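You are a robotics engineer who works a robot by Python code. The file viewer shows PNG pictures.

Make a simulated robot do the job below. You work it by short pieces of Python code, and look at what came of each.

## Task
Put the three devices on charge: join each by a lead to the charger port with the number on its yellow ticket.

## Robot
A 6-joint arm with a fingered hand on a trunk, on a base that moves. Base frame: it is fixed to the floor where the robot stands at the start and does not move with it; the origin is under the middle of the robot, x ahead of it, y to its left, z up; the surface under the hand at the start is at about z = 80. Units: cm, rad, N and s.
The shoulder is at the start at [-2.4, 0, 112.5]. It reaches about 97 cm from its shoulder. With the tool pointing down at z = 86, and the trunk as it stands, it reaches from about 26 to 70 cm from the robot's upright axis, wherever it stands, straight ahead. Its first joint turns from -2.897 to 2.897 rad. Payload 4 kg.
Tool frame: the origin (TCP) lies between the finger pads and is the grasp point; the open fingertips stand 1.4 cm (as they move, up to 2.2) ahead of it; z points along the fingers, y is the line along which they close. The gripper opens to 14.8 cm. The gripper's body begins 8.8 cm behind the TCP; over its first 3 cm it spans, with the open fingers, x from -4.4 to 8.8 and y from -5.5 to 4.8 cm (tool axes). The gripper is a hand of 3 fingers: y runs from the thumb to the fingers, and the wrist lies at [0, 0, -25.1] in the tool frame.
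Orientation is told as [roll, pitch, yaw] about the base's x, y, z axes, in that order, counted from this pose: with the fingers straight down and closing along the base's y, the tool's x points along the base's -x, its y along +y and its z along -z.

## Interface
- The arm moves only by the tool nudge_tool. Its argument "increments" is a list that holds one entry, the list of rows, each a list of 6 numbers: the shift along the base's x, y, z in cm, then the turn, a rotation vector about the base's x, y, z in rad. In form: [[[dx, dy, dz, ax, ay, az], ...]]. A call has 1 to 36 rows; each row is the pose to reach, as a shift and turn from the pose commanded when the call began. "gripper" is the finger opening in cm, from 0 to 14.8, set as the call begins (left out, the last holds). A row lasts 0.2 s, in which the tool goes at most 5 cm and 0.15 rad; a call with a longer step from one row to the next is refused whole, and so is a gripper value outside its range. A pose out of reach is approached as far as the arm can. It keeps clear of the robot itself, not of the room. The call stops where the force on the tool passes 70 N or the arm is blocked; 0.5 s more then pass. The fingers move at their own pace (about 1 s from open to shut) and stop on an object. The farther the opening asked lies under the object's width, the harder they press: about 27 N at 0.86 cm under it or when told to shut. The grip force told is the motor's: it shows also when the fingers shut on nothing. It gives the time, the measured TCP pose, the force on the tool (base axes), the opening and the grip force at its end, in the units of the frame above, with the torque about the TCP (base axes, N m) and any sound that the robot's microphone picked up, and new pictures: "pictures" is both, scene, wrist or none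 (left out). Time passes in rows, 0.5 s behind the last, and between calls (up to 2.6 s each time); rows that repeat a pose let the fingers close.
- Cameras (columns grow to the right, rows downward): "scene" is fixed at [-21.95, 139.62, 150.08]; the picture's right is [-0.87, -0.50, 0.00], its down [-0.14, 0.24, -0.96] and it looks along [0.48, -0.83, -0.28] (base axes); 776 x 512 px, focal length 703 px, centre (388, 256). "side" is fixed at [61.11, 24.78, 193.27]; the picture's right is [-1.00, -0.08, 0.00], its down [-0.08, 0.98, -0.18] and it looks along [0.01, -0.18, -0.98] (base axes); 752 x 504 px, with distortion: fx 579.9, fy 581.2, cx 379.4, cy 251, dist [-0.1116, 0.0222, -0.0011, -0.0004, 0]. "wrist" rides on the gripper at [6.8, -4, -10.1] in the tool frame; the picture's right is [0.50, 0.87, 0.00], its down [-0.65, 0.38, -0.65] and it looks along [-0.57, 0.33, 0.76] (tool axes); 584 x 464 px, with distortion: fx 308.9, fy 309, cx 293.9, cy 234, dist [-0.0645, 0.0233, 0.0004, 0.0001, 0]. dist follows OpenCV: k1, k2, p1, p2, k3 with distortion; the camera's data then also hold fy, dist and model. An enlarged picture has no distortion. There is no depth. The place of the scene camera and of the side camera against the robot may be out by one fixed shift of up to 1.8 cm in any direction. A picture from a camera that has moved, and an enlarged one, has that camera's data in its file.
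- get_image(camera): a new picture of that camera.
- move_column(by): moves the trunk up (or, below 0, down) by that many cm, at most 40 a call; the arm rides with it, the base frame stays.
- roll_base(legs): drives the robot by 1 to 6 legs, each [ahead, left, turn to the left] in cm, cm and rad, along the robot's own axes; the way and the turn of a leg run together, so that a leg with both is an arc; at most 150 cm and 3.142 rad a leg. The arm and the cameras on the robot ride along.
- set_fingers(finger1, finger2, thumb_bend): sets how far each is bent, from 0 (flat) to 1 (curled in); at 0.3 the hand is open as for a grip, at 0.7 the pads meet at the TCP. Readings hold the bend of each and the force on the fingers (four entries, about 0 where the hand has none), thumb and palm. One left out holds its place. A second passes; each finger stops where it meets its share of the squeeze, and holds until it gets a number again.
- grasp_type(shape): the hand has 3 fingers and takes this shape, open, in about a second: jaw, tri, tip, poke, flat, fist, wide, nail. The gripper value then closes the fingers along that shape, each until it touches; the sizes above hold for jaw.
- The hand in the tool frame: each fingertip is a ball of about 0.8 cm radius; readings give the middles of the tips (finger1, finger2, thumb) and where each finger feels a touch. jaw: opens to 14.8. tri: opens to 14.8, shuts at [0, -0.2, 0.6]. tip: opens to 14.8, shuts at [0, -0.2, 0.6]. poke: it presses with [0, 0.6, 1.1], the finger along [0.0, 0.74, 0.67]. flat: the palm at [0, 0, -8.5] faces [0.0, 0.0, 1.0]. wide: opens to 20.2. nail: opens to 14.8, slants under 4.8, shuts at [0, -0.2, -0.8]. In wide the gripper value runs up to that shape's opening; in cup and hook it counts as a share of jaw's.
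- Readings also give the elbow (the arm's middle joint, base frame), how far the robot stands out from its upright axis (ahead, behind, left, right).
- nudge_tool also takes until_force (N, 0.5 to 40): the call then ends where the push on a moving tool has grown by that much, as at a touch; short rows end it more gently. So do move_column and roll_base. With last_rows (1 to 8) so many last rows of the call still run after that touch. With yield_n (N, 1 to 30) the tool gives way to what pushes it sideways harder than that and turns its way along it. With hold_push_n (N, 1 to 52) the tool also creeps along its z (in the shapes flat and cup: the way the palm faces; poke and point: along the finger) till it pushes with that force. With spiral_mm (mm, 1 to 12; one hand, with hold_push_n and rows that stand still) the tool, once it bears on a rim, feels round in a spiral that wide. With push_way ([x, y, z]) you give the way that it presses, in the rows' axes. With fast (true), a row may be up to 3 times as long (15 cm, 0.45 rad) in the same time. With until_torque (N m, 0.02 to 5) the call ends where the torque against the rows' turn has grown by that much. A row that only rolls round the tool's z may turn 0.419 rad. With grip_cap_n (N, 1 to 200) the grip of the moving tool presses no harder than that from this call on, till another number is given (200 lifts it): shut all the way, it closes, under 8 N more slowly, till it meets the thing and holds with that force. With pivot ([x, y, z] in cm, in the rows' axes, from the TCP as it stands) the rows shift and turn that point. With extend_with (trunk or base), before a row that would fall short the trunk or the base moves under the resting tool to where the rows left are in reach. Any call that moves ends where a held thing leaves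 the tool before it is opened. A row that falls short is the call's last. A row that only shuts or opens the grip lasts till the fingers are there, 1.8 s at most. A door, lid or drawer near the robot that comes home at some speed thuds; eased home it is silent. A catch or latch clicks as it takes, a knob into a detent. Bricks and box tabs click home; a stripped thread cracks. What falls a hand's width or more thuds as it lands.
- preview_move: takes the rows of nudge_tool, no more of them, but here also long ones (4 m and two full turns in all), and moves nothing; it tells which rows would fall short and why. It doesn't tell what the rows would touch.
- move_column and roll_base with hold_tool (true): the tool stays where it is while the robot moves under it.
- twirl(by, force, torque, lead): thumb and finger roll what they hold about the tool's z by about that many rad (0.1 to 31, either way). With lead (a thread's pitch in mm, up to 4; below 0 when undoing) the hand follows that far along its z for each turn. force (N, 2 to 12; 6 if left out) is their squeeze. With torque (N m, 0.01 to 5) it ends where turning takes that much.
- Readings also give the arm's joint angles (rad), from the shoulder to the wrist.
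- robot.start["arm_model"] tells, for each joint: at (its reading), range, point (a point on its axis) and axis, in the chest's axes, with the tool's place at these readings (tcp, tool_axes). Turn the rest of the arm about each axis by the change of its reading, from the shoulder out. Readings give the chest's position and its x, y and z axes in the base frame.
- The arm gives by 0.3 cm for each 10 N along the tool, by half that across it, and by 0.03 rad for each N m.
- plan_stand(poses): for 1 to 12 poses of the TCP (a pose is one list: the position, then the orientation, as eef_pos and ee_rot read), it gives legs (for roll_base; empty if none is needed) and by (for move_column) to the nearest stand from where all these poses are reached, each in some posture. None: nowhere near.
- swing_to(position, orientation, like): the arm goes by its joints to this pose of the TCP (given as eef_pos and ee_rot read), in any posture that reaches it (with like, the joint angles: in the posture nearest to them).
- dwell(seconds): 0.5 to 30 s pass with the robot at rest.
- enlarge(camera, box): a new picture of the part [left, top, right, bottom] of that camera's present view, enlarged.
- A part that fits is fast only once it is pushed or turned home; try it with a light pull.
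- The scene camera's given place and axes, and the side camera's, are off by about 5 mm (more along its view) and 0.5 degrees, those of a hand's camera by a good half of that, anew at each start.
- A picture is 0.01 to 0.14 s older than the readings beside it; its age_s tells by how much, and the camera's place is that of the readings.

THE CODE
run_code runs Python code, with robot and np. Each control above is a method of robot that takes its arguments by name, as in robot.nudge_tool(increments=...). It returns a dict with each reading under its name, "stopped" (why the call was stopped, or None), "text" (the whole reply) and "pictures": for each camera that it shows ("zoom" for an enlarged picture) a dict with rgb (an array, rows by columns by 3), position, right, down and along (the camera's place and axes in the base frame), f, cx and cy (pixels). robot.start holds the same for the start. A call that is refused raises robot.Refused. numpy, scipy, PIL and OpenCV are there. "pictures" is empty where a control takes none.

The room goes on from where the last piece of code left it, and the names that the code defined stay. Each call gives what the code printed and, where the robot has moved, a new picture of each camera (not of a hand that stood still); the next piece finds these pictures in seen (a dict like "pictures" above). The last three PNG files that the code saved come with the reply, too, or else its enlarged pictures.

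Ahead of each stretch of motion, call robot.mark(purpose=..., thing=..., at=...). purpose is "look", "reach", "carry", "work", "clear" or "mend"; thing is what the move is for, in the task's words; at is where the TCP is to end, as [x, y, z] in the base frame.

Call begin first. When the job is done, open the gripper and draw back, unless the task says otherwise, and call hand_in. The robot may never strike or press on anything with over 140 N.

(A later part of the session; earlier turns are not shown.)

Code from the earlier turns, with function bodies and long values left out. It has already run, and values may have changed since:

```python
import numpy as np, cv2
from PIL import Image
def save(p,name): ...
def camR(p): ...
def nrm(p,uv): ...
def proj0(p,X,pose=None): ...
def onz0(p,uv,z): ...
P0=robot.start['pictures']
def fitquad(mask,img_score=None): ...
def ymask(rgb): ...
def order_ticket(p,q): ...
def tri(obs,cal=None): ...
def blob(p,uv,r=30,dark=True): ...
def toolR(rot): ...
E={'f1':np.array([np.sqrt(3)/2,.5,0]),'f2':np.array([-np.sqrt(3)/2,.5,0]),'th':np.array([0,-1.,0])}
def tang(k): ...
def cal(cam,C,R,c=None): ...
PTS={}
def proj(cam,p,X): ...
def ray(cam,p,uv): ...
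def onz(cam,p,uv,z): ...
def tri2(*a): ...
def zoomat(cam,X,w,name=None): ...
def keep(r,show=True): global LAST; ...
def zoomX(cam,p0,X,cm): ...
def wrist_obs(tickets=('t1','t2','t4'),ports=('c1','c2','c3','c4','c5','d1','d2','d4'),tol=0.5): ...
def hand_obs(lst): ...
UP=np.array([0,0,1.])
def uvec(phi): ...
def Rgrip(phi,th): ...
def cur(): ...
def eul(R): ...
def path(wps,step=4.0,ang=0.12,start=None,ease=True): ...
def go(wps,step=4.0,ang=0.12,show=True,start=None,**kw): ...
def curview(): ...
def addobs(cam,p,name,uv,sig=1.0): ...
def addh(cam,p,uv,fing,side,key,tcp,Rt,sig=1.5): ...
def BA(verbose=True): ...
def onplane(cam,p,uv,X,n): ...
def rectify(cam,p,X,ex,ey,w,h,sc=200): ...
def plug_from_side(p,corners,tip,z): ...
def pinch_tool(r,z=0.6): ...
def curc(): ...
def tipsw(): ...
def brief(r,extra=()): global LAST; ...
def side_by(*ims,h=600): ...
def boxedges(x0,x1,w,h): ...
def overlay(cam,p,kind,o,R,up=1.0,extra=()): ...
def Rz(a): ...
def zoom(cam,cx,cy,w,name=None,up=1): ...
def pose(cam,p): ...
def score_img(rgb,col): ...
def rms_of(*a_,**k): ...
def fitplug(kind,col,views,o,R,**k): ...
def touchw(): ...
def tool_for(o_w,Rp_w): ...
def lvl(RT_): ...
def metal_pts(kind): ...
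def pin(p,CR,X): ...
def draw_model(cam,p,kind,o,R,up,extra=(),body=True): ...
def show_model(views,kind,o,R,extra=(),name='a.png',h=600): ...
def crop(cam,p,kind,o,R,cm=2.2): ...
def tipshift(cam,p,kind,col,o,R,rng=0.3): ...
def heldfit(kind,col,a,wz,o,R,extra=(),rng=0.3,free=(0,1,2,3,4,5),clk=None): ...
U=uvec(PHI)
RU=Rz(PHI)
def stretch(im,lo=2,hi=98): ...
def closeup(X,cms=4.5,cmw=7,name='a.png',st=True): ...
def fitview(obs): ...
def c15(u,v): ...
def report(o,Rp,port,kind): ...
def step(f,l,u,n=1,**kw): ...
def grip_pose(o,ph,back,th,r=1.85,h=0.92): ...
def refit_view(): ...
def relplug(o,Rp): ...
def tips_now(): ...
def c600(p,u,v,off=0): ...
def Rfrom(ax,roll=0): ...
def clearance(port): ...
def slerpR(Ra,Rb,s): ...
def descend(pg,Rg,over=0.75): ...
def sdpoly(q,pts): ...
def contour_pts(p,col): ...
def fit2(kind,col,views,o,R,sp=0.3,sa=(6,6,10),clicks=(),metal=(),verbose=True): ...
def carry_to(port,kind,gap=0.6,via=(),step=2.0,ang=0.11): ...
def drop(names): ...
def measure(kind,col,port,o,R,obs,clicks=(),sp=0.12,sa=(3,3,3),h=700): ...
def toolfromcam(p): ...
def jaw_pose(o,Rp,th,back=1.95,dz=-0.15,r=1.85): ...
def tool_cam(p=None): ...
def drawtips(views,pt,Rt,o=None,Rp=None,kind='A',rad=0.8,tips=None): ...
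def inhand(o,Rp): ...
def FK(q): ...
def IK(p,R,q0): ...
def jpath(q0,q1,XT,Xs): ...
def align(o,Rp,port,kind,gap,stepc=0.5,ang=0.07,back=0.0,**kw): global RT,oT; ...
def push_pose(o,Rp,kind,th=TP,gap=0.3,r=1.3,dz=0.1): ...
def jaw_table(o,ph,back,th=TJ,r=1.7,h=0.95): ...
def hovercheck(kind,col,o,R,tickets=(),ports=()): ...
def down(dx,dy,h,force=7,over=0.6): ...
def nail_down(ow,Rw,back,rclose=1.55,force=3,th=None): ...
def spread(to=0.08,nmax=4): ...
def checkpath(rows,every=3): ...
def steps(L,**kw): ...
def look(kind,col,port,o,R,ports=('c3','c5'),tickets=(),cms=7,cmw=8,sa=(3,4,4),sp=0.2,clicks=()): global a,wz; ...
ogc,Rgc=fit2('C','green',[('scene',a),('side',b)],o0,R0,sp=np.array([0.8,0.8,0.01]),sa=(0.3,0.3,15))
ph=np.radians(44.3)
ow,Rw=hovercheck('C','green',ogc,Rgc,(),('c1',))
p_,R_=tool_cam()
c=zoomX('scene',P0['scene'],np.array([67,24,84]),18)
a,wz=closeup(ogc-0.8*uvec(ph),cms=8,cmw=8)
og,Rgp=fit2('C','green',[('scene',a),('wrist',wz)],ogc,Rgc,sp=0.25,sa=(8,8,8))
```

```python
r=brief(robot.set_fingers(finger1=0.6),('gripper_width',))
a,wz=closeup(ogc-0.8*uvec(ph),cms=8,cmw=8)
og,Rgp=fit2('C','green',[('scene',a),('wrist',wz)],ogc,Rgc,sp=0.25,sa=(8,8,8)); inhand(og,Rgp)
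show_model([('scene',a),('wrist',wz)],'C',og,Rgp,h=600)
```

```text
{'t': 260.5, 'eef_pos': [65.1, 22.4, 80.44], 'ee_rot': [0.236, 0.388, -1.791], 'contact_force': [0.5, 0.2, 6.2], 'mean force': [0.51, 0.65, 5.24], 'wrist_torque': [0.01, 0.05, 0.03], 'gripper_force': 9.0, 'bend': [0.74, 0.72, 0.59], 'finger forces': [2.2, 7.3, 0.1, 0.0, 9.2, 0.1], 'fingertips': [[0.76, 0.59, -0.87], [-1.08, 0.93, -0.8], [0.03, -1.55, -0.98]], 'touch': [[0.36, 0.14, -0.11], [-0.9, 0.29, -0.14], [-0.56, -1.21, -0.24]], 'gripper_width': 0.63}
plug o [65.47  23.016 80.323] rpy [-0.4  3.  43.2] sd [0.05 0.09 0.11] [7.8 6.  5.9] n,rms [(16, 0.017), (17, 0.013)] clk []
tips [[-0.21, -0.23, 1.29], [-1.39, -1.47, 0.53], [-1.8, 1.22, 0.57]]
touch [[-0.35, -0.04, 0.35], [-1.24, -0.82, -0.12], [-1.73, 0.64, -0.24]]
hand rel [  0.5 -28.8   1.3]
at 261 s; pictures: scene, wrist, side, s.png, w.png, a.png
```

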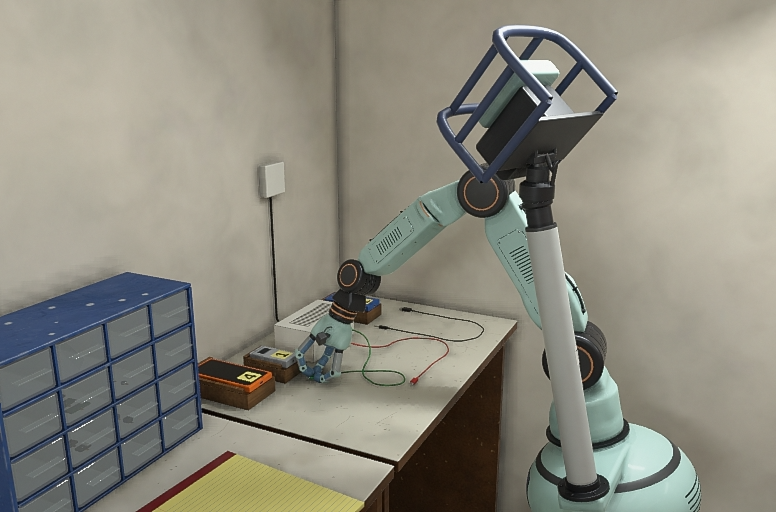

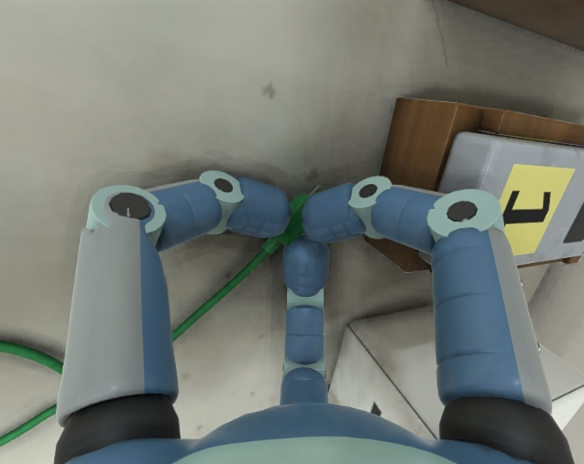

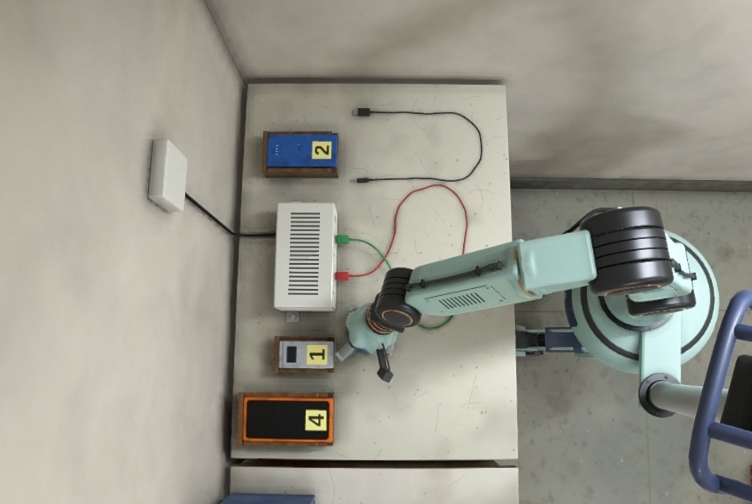

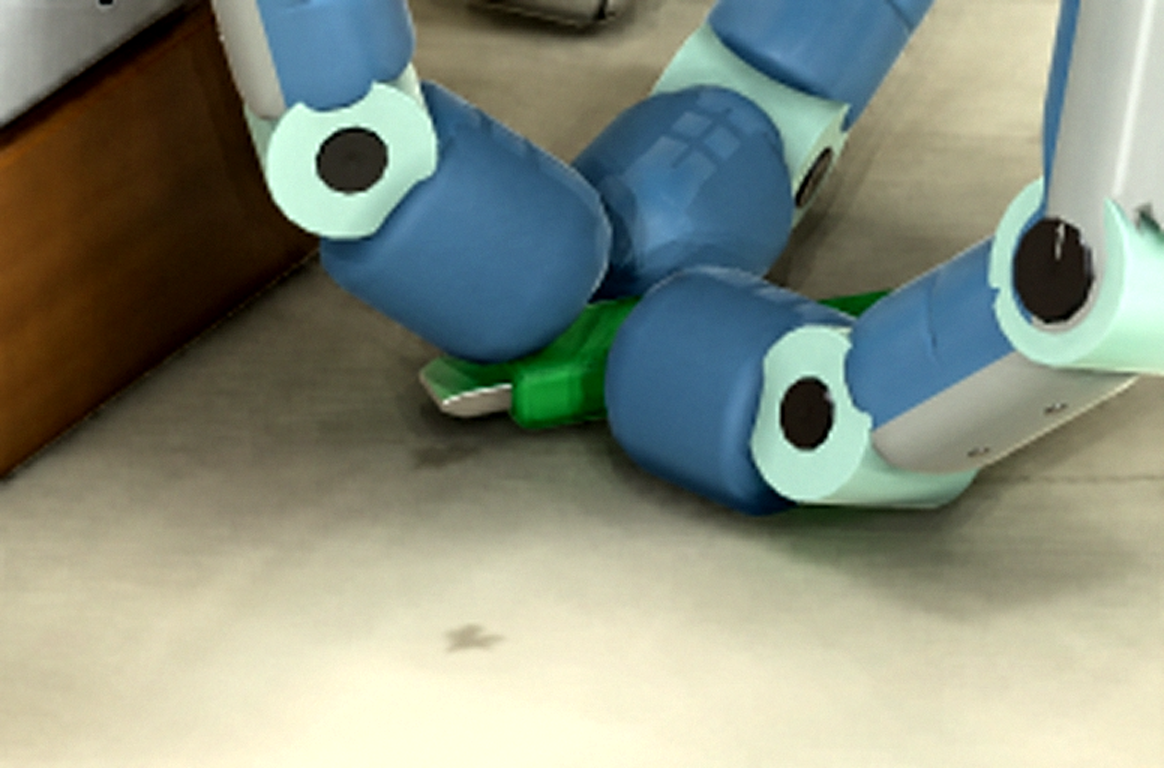

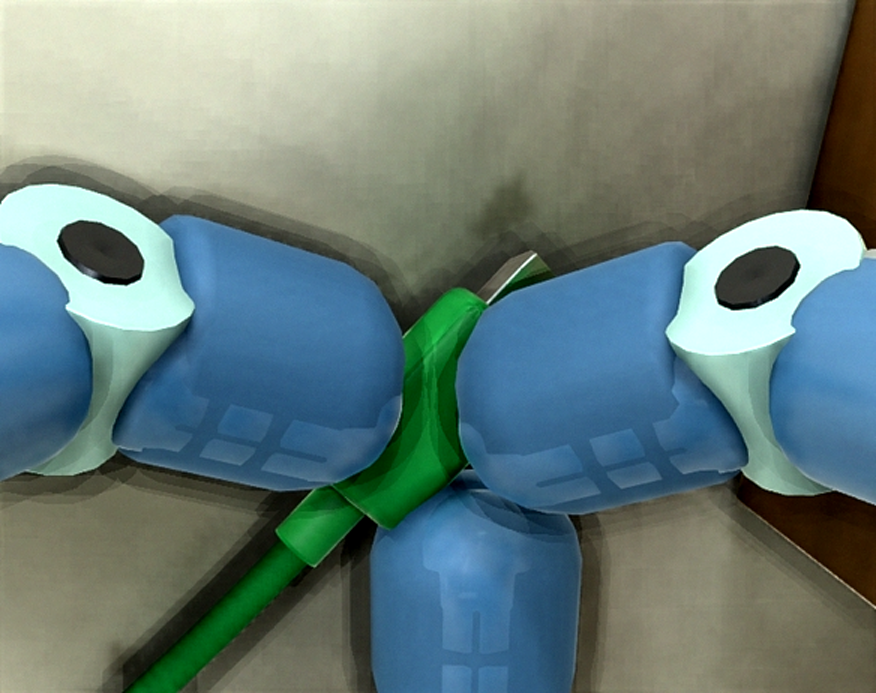

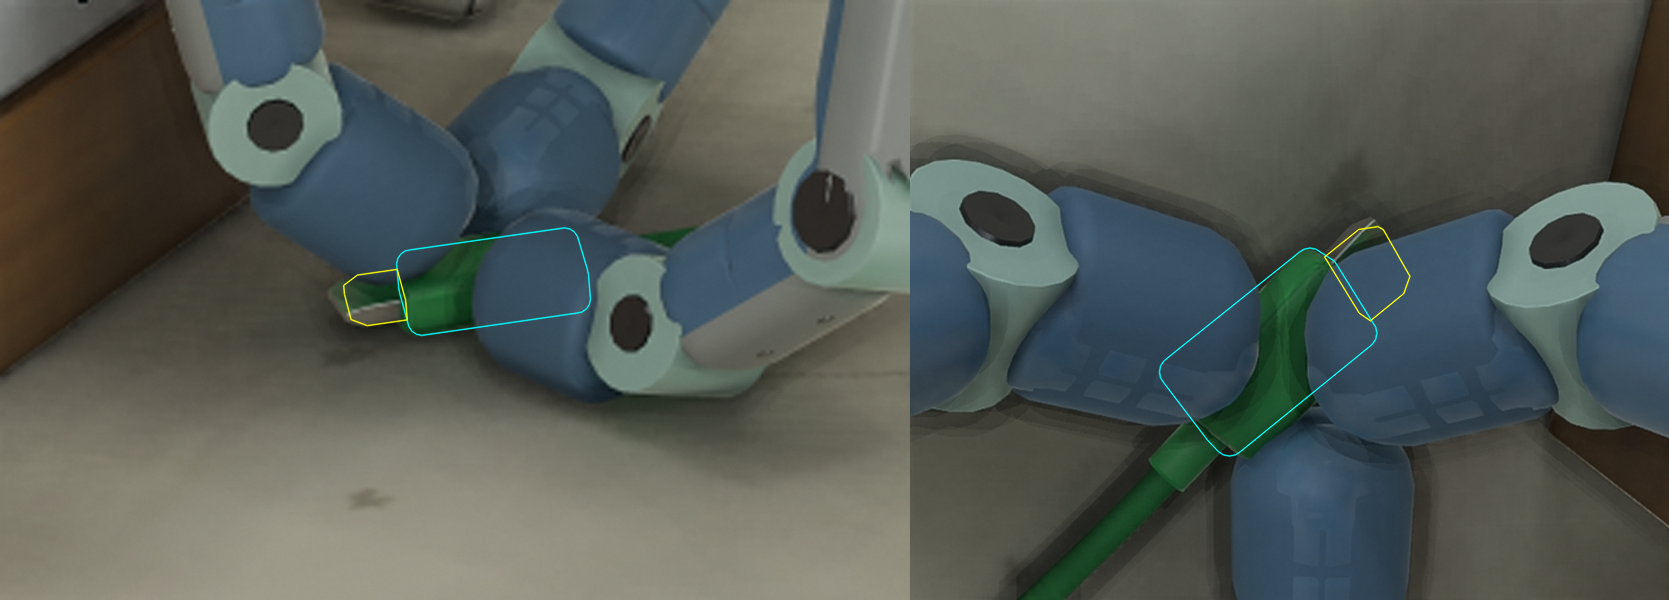

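```python
r=brief(robot.nudge_tool(increments=[[[0]*6]],grip_cap_n=9))
r=brief(robot.set_fingers(finger1=0.59),('gripper_width',))
a,wz=closeup(ogc-0.8*uvec(ph),cms=8,cmw=8)
og,Rgp=fit2('C','green',[('scene',a),('wrist',wz)],ogc,Rgc,sp=0.25,sa=(15,8,8)); inhand(og,Rgp)
show_model([('scene',a),('wrist',wz)],'C',og,Rgp,h=600)
```

```text
{'t': 261.2, 'eef_pos': [65.21, 22.36, 80.46], 'ee_rot': [0.236, 0.388, -1.791], 'contact_force': [0.8, 0.7, 3.8], 'mean force': [1.03, 0.38, 4.4], 'wrist_torque': [0.0, 0.06, -0.03], 'gripper_force': 9.7, 'bend': [0.69, 0.72, 0.59], 'finger forces': [0.0, 8.0, 0.0, 0.0, 11.7, 0.1], 'fingertips': [[1.68, 0.78, -0.44], [-1.12, 0.81, -0.91], [0.03, -1.55, -0.98]], 'touch': [None, [-0.95, 0.18, -0.27], [-0.44, -1.2, -0.2]]}
{'t': 262.1, 'eef_pos': [65.23, 22.35, 80.46], 'ee_rot': [0.236, 0.388, -1.791], 'contact_force': [1.0, 0.5, 4.8], 'mean force': [1.67, 0.11, 4.5], 'wrist_torque': [0.0, 0.13, 0.01], 'gripper_force': 9.5, 'bend': [0.65, 0.72, 0.59], 'finger forces': [0.0, 7.2, 0.1, 0.0, 11.7, 0.0], 'fingertips': [[1.82, 1.02, 0.08], [-1.08, 0.75, -0.86], [0.03, -1.55, -0.98]], 'touch': [None, [-0.85, 0.14, -0.13], [-0.54, -1.29, -0.29]], 'gripper_width': 1.79}
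plug o [65.551 23.048 80.323] rpy [-1.4  2.4 45. ] sd [0.04 0.07 0.07] [3.1 5.1 4.6] n,rms [(29, 0.015), (20, 0.02)] clk []
tips [[1.18, -0.12, 1.0], [-1.6, -1.31, 0.55], [-1.81, 1.24, 0.63]]
touch [[-1.35, -0.65, -0.13], [-1.81, 0.75, -0.16]]
hand rel [  1.7 -28.2  -1. ]
at 262 s; pictures: scene, wrist, side, s.png, w.png, a.png
```

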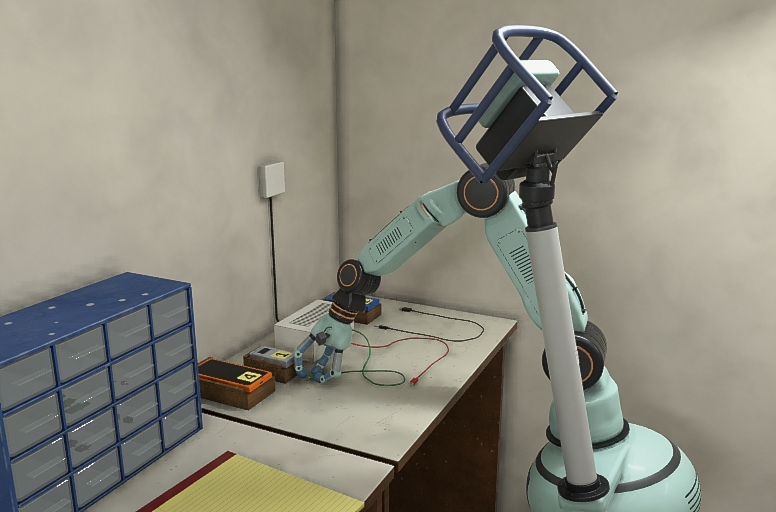

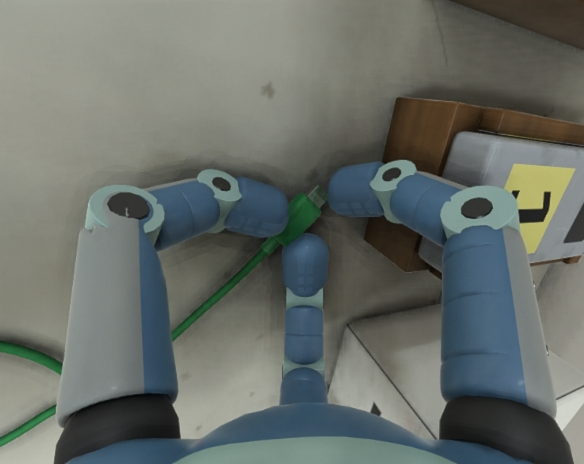

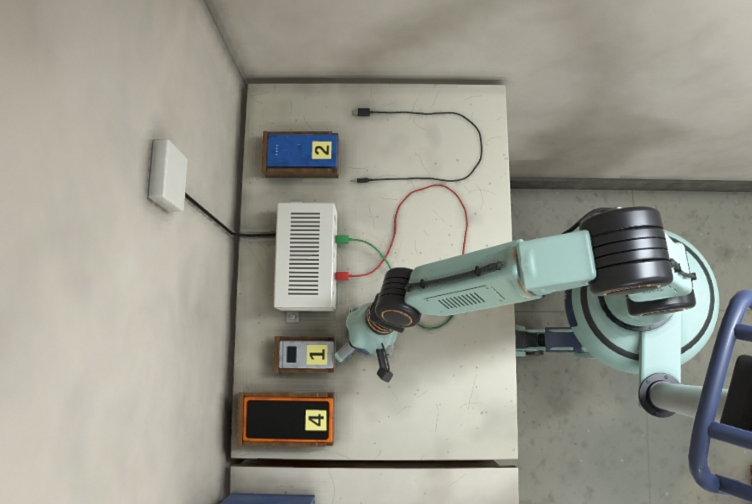

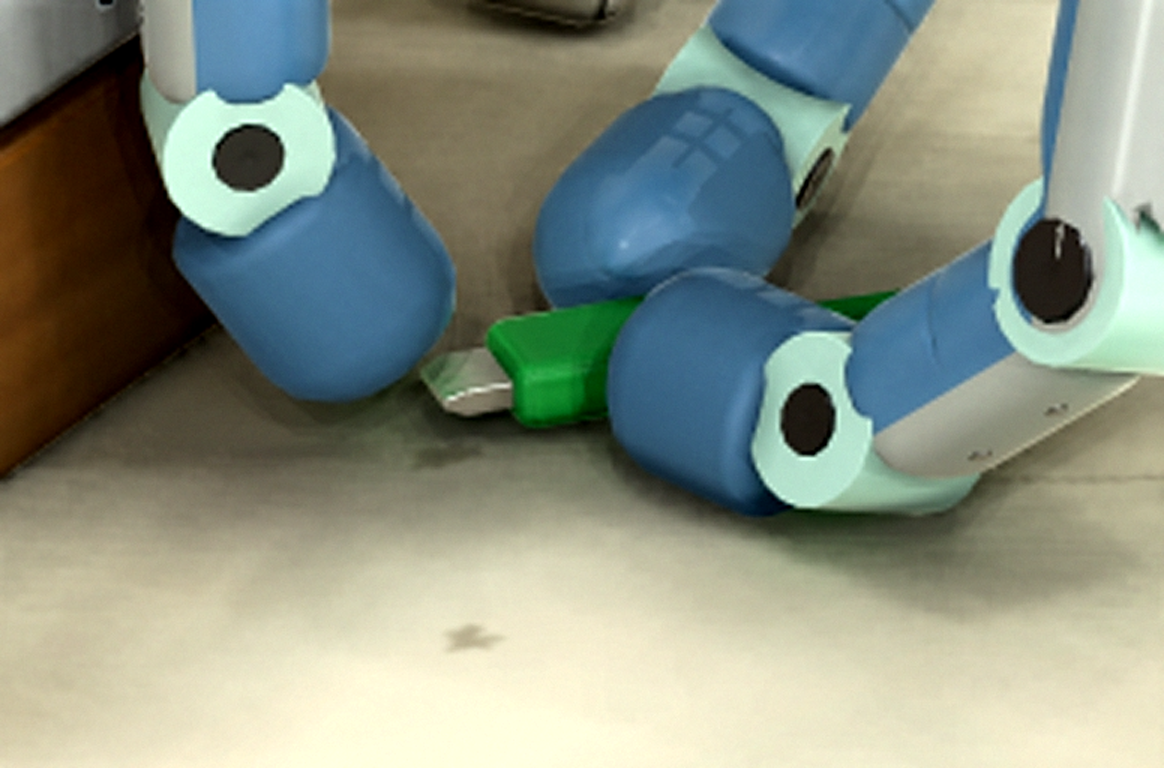

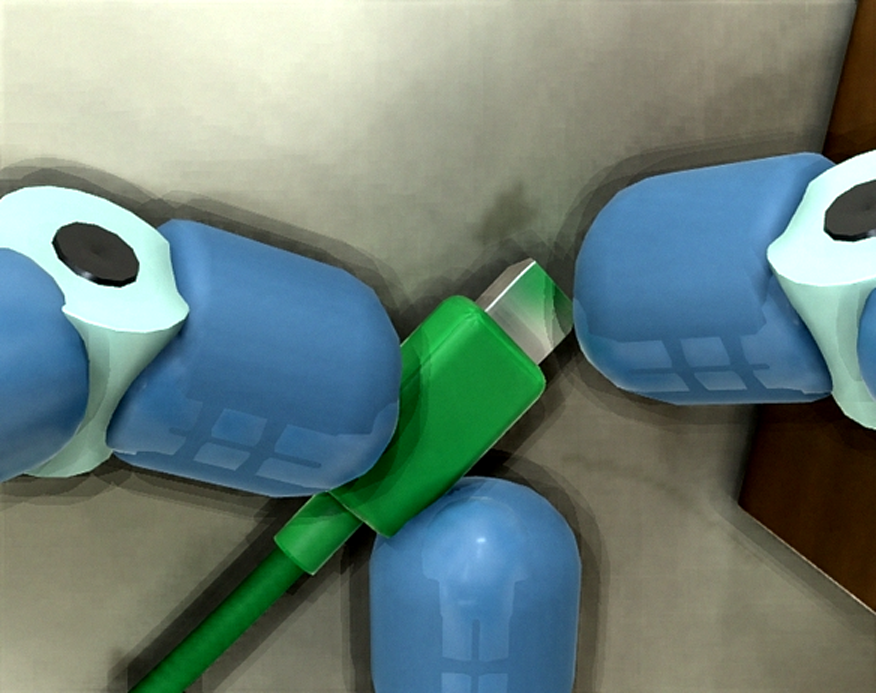

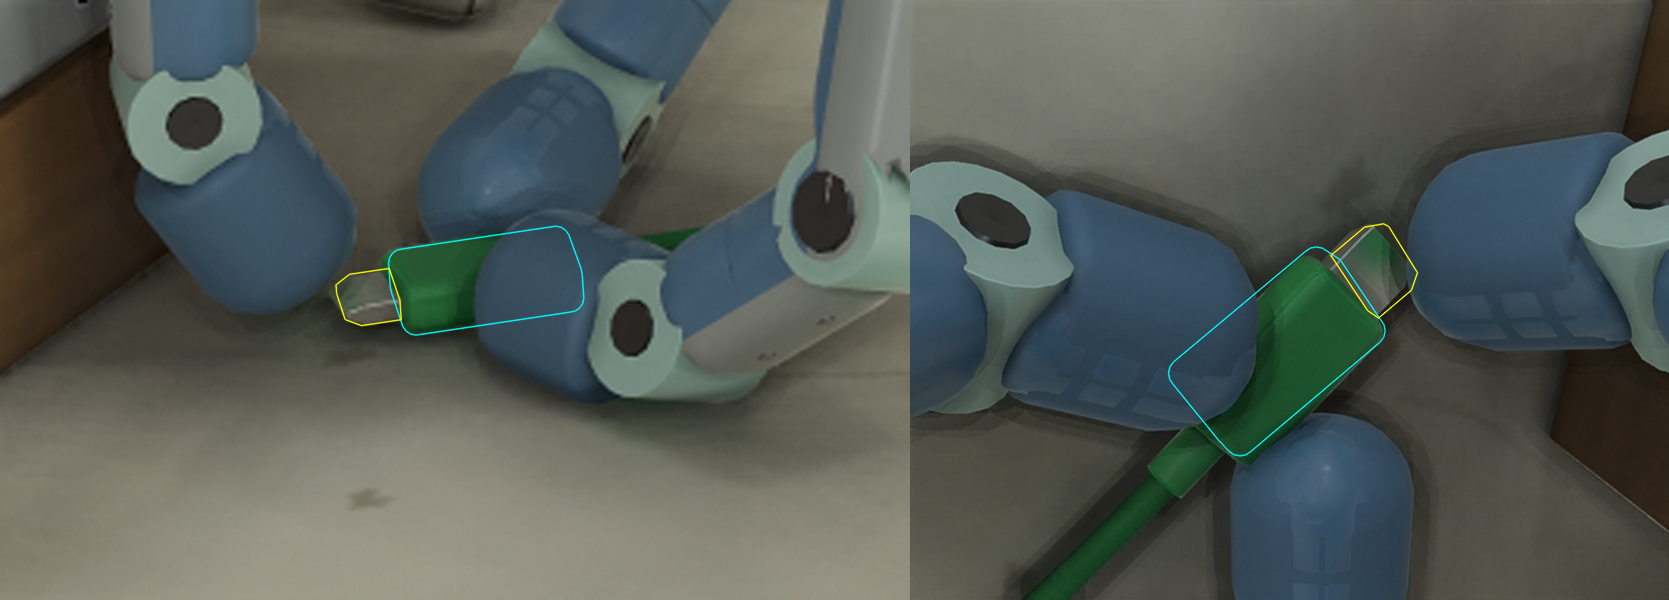

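```python
og=np.array([65.5,23.1,80.33]); Rgp=Rz(np.radians(40))
og,Rgp=fit2('C','green',[('scene',a),('wrist',wz)],og,Rgp,sp=np.array([0.25,0.25,0.05]),sa=(3,2,6)); inhand(og,Rgp)
p_,R_=tool_cam(); oT=R_.T@(og-p_); RT=R_.T@Rgp
clearance('d4')
pt,Rt_=tool_for(PTS['d4']-(0.66+2.2)*U+1.8*UP,RU)
rows=path([(p_+[0,0,1.6],R_),(p_+[-1.0,0.8,4.2],slerpR(R_,Rt_,0.08)),(np.array([63.0,29.5,87.0]),slerpR(R_,Rt_,0.55)),(pt,Rt_)],step=1.6,ang=0.08,start=(p_,R_))
print(len(rows),pt); ok=checkpath(rows); print(np.round(np.array(rows)[:,:3],1).tolist())
```

```text
plug o [65.572 23.034 80.33 ] rpy [-0.6  0.2 42.4] sd [0.04 0.06 0.03] [2.2 1.7 4.3] n,rms [(28, 0.015), (20, 0.019)] clk []
tips [[1.21, -0.02, 0.95], [-1.52, -1.35, 0.62], [-1.85, 1.19, 0.68]]
touch [[-1.33, -0.69, -0.07], [-1.85, 0.69, -0.11]]
hand rel [  0.7 -26.1   2. ]
tool at home [-0.681 -0.168  0.11 ] z axis [ 0.439  0.028 -0.898] [ 0.229  0.397 -2.459]
f1tip [8.748 0.192 6.289]; f1tip12 [8.225 0.182 5.31 ]; f1tip26 [7.098 0.149 4.201]; thj2 [-4.931  4.457  2.189]; thj3 [-3.144  3.074  0.57 ]; f2j2 [-4.773 -4.904  2.754]; f2j3 [-2.841 -3.329  0.63 ]; cam [-1.907  6.58  10.969]; every row is in reach
fingertips at the last pose, as now bent (base frame): [[69.1, 36.8, 84.9], [66.5, 35.2, 84.6], [66.0, 37.7, 84.5]]
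14 [64.437 36.149 86.082]
wrist [[0.48, 0.49, 0.05], [0.34, 0.52, 0.27], [-0.01, 0.49, 0.89], [-0.37, 0.54, 1.51], [-0.55, 0.64, 1.89]] min|q5| 0.4859774349604222 max dq 0.22468857020553512
every row is in reach
fingertips at the last pose, as now bent (base frame): [[66.3, 36.4, 86.7], [63.7, 34.8, 86.4], [63.3, 37.3, 86.3]]
[[0.0, 0.0, 0.6], [-0.0, 0.0, 1.8], [-0.5, 0.3, 3.2], [-1.1, 1.0, 4.4], [-1.5, 2.2, 5.2], [-1.8, 3.5, 5.8], [-2.0, 4.9, 6.3], [-2.1, 6.4, 6.5], [-2.1, 7.9, 6.6], [-1.9, 9.4, 6.5], [-1.6, 10.9, 6.3], [-1.2, 12.3, 6.1], [-0.9, 13.3, 5.8], [-0.7, 13.7, 5.6]]
at 262 s; pictures: scene, wrist, side
```

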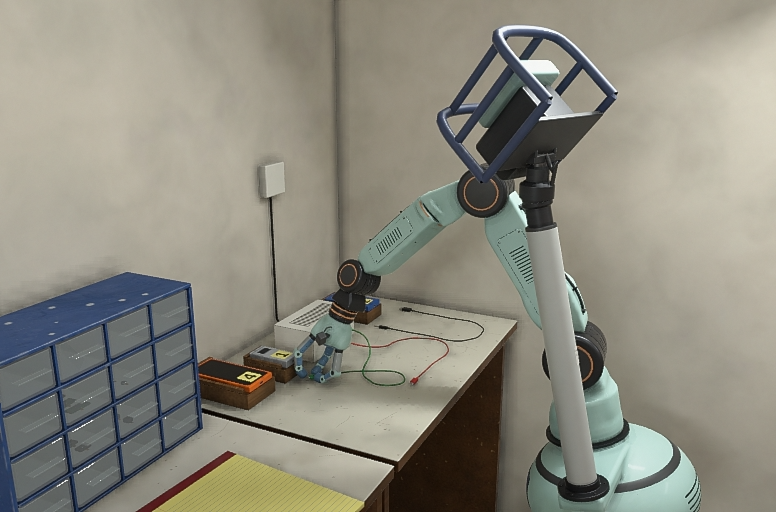

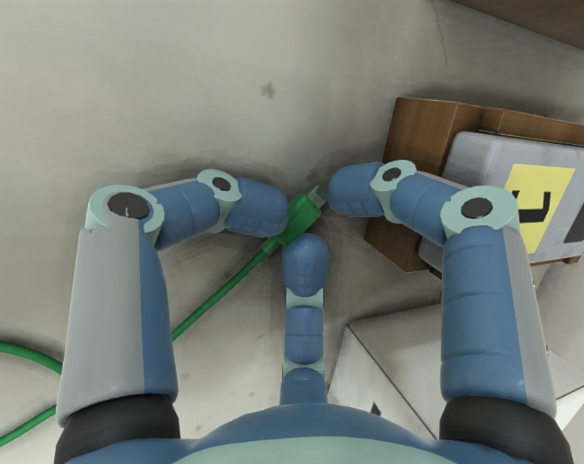

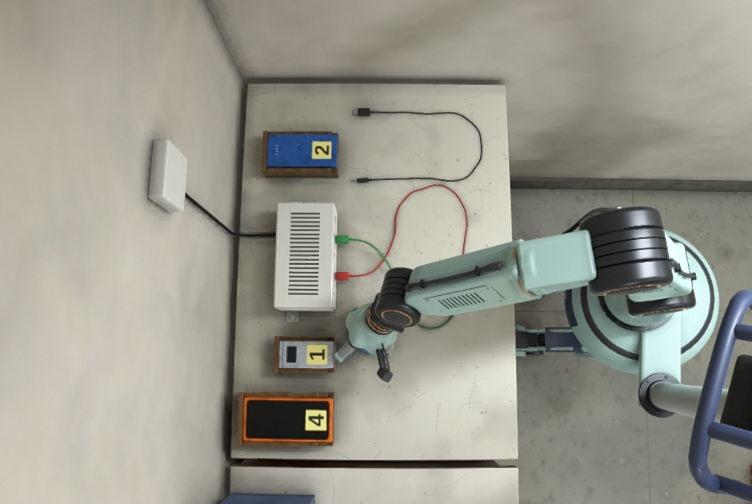

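```python
robot.mark(purpose='carry',thing='green lead: small plug to the orange device with ticket 4',at=[float(v) for v in tool_for(PTS['d4']-0.4*U,RU)[0]])
rows=path([(p_+[0,0,1.6],R_),(p_+[-1.0,0.8,4.2],slerpR(R_,Rt_,0.08)),(np.array([63.0,29.5,87.0]),slerpR(R_,Rt_,0.55)),(pt,Rt_)],step=1.1,ang=0.06,start=(p_,R_))
r=brief(robot.nudge_tool(increments=[rows],grip_cap_n=7.5),('joint angles',))
p_,R_=cur(); oe=p_+R_@oT; Re=R_@RT
a,wz=closeup(oe-0.6*U,cms=8,cmw=8)
```

```text
{'t': 266.2, 'eef_pos': [64.64, 36.24, 85.78], 'ee_rot': [0.234, 0.396, -2.457], 'contact_force': [-1.3, 0.1, 0.6], 'wrist_torque': [0.01, 0.03, -0.02], 'gripper_force': 6.1, 'bend': [0.63, 0.73, 0.59], 'finger forces': [0.1, 5.4, 0.0, 0.0, 5.5, 0.0], 'fingertips': [[2.01, 1.22, 0.21], [-1.02, 0.71, -1.0], [0.01, -1.66, -0.83]], 'touch': [None, [-0.74, -0.02, -0.24], [-0.35, -1.21, -0.29]], 'joint angles': [-0.632, 0.271, 0.0, 1.695, -0.567, 0.646, 1.922]}
at 266 s; pictures: scene, wrist, side, s.png, w.png
```

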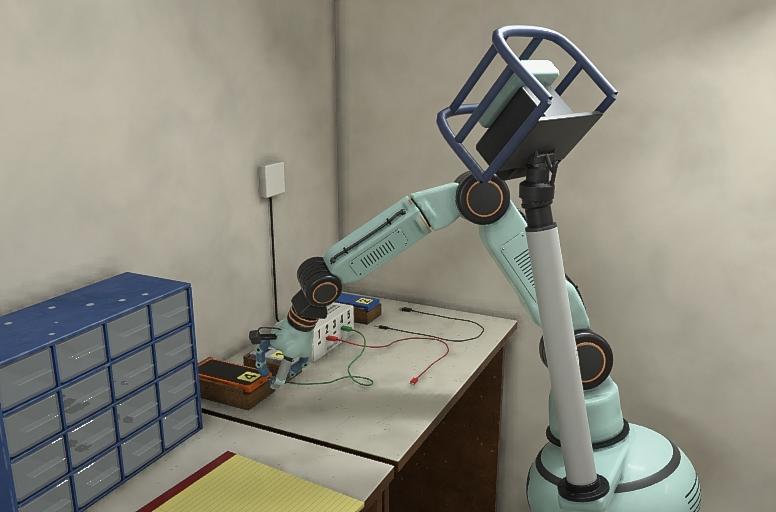

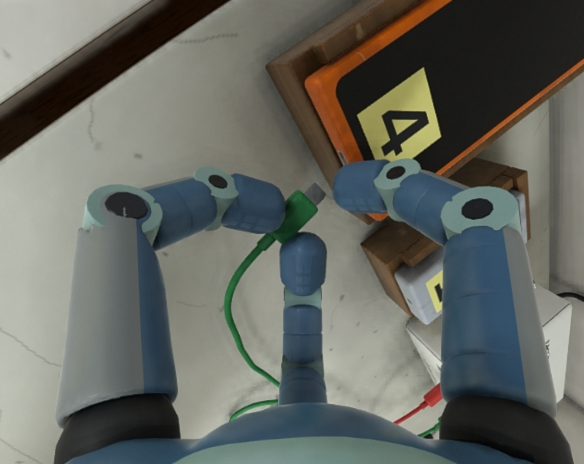

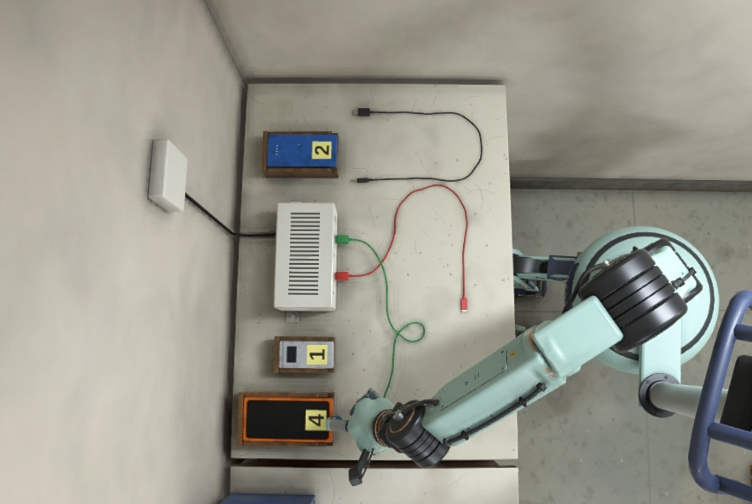

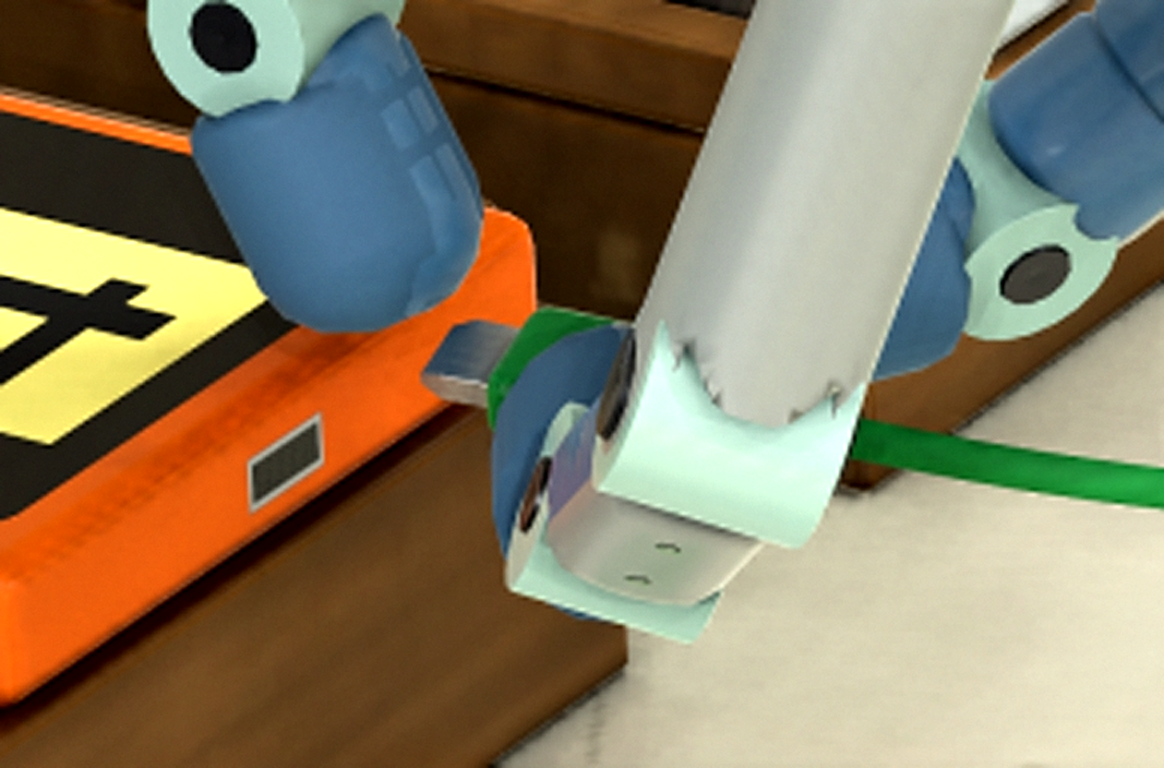

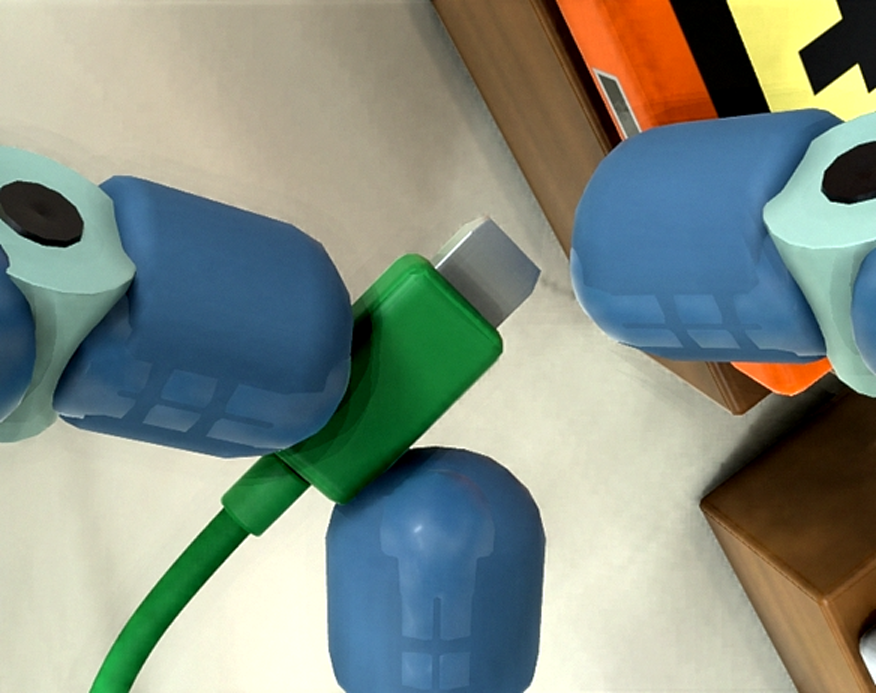

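```python
r=brief(robot.nudge_tool(increments=[[[0]*6]],grip_cap_n=10))
spread(nmax=2)
a,wz=closeup(oe-0.3*U,cms=7,cmw=9)
```

```text
{'t': 266.9, 'eef_pos': [64.63, 36.2, 85.79], 'ee_rot': [0.235, 0.398, -2.455], 'contact_force': [0.3, 0.3, 0.8], 'mean force': [-0.11, 0.07, -0.27], 'wrist_torque': [0.02, -0.03, 0.02], 'gripper_force': 4.6, 'bend': [0.6, 0.73, 0.59], 'finger forces': [0.0, 4.2, 0.1, 0.1, 4.5, 0.0], 'fingertips': [[2.29, 1.46, 0.52], [-0.97, 0.61, -0.95], [0.07, -1.65, -0.74]], 'touch': [None, [-0.79, -0.06, -0.18], [-0.35, -1.14, -0.43]]}
268.2 [0.44, 0.75, 0.59] [0.1, 3.1, 0.0, 0.0, 3.6, 0.0] [[4.73, 2.61, 0.84], [-0.93, 0.32, -1.15], [0.02, -1.95, -0.63]] [-0.2, -0.4, 0.6]
269.3 [0.3, 0.75, 0.57] [0.0, 1.5, 0.0, 0.0, 2.2, 0.0] [[7.17, 4.1, 0.33], [-0.9, 0.29, -1.18], [-0.02, -1.89, -0.57]] [0.1, -0.4, -0.9]
at 269 s; pictures: scene, wrist, side, s.png, w.png
```

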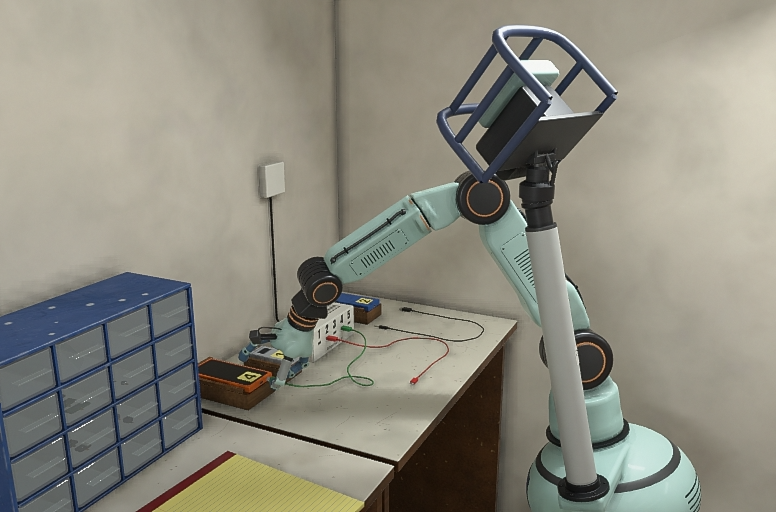

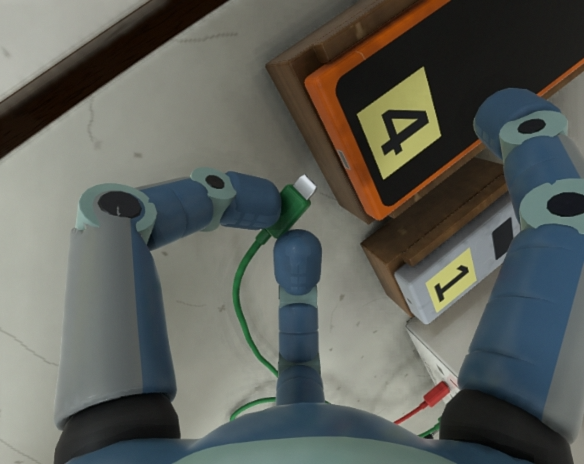

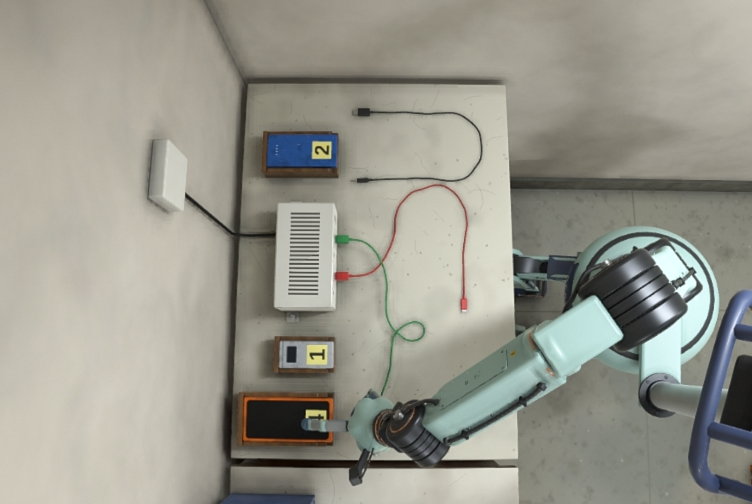

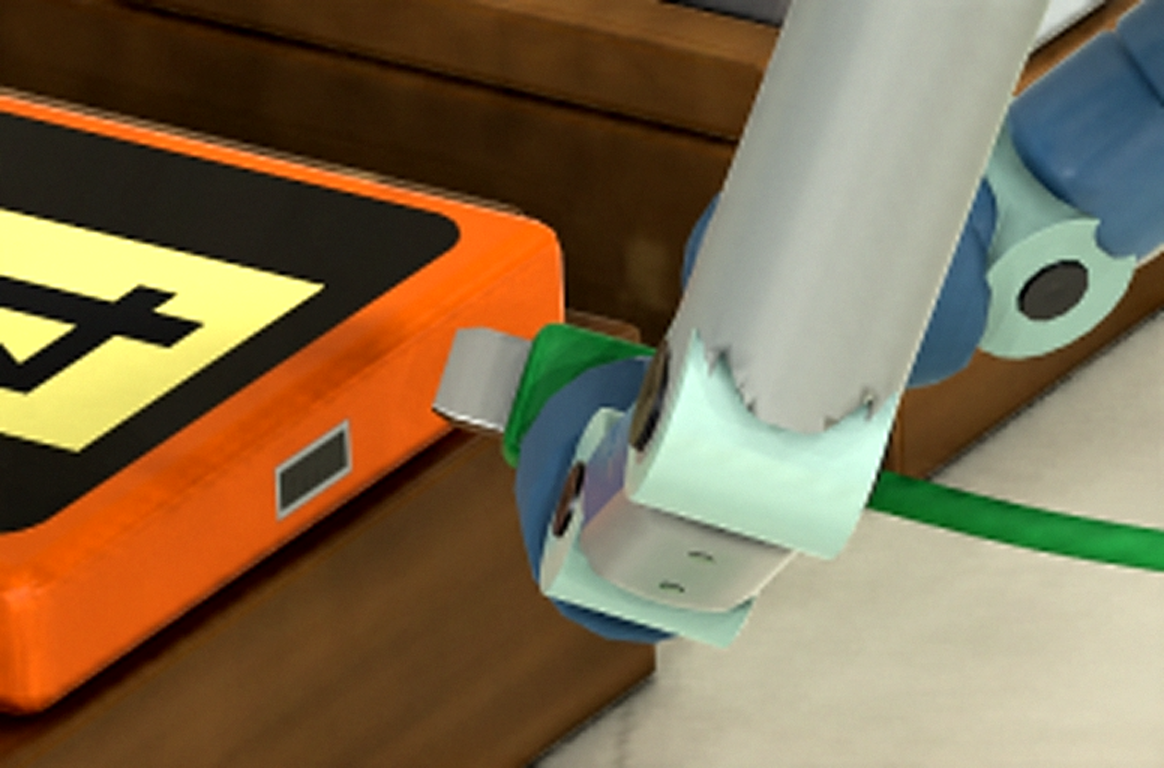

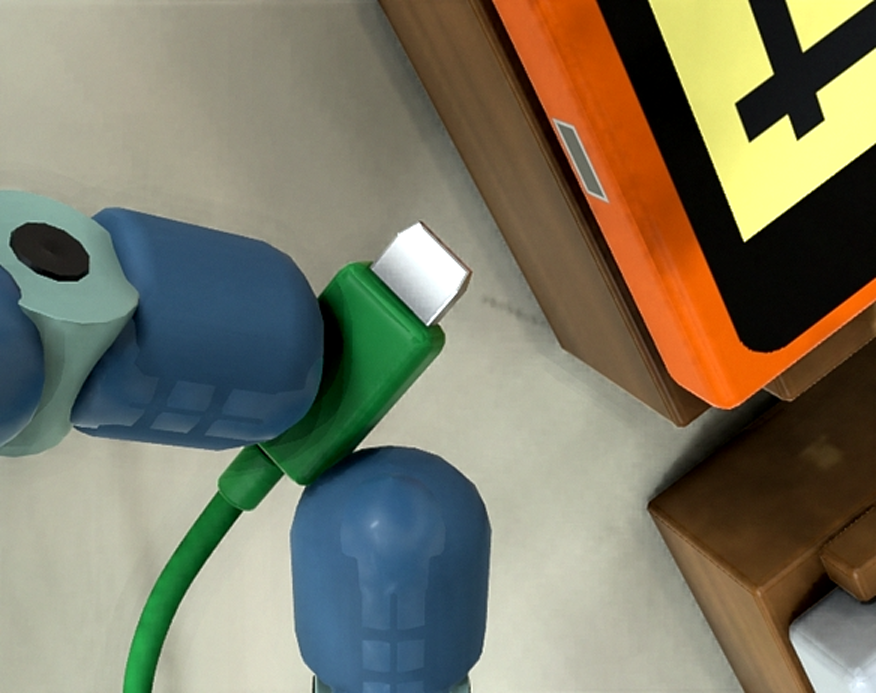

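```python
p_,R_=cur()
tgt=np.array([57.6,35.3,80.85])
robot.mark(purpose='mend',thing='green lead: small plug rolled in the fingers, lay it down to grip anew',at=[float(v) for v in tgt])
rows=path([(np.array([61.8,35.8,83.8]),R_),(np.array([58.3,35.4,82.6]),R_),(tgt+[0,0,0.4],R_)],step=1.1,ang=0.06)
r=brief(robot.nudge_tool(increments=[rows]))
a,wz=closeup(np.array([57.6,35.4,80.5]),cms=8,cmw=9)
```

```text
{'t': 271.6, 'eef_pos': [57.44, 35.37, 81.36], 'ee_rot': [0.234, 0.398, -2.455], 'contact_force': [-0.2, 0.5, 0.4], 'wrist_torque': [-0.01, -0.03, 0.04], 'gripper_force': 1.7, 'bend': [0.29, 0.75, 0.57], 'finger forces': [0.0, 1.2, 0.1, 0.1, 1.5, 0.0], 'fingertips': [[7.26, 4.2, 0.38], [-0.9, 0.29, -1.18], [-0.02, -1.82, -0.72]], 'touch': [None, [-0.6, -0.36, -0.59], [-0.28, -1.36, 0.11]]}
at 272 s; pictures: scene, wrist, side, s.png, w.png
```

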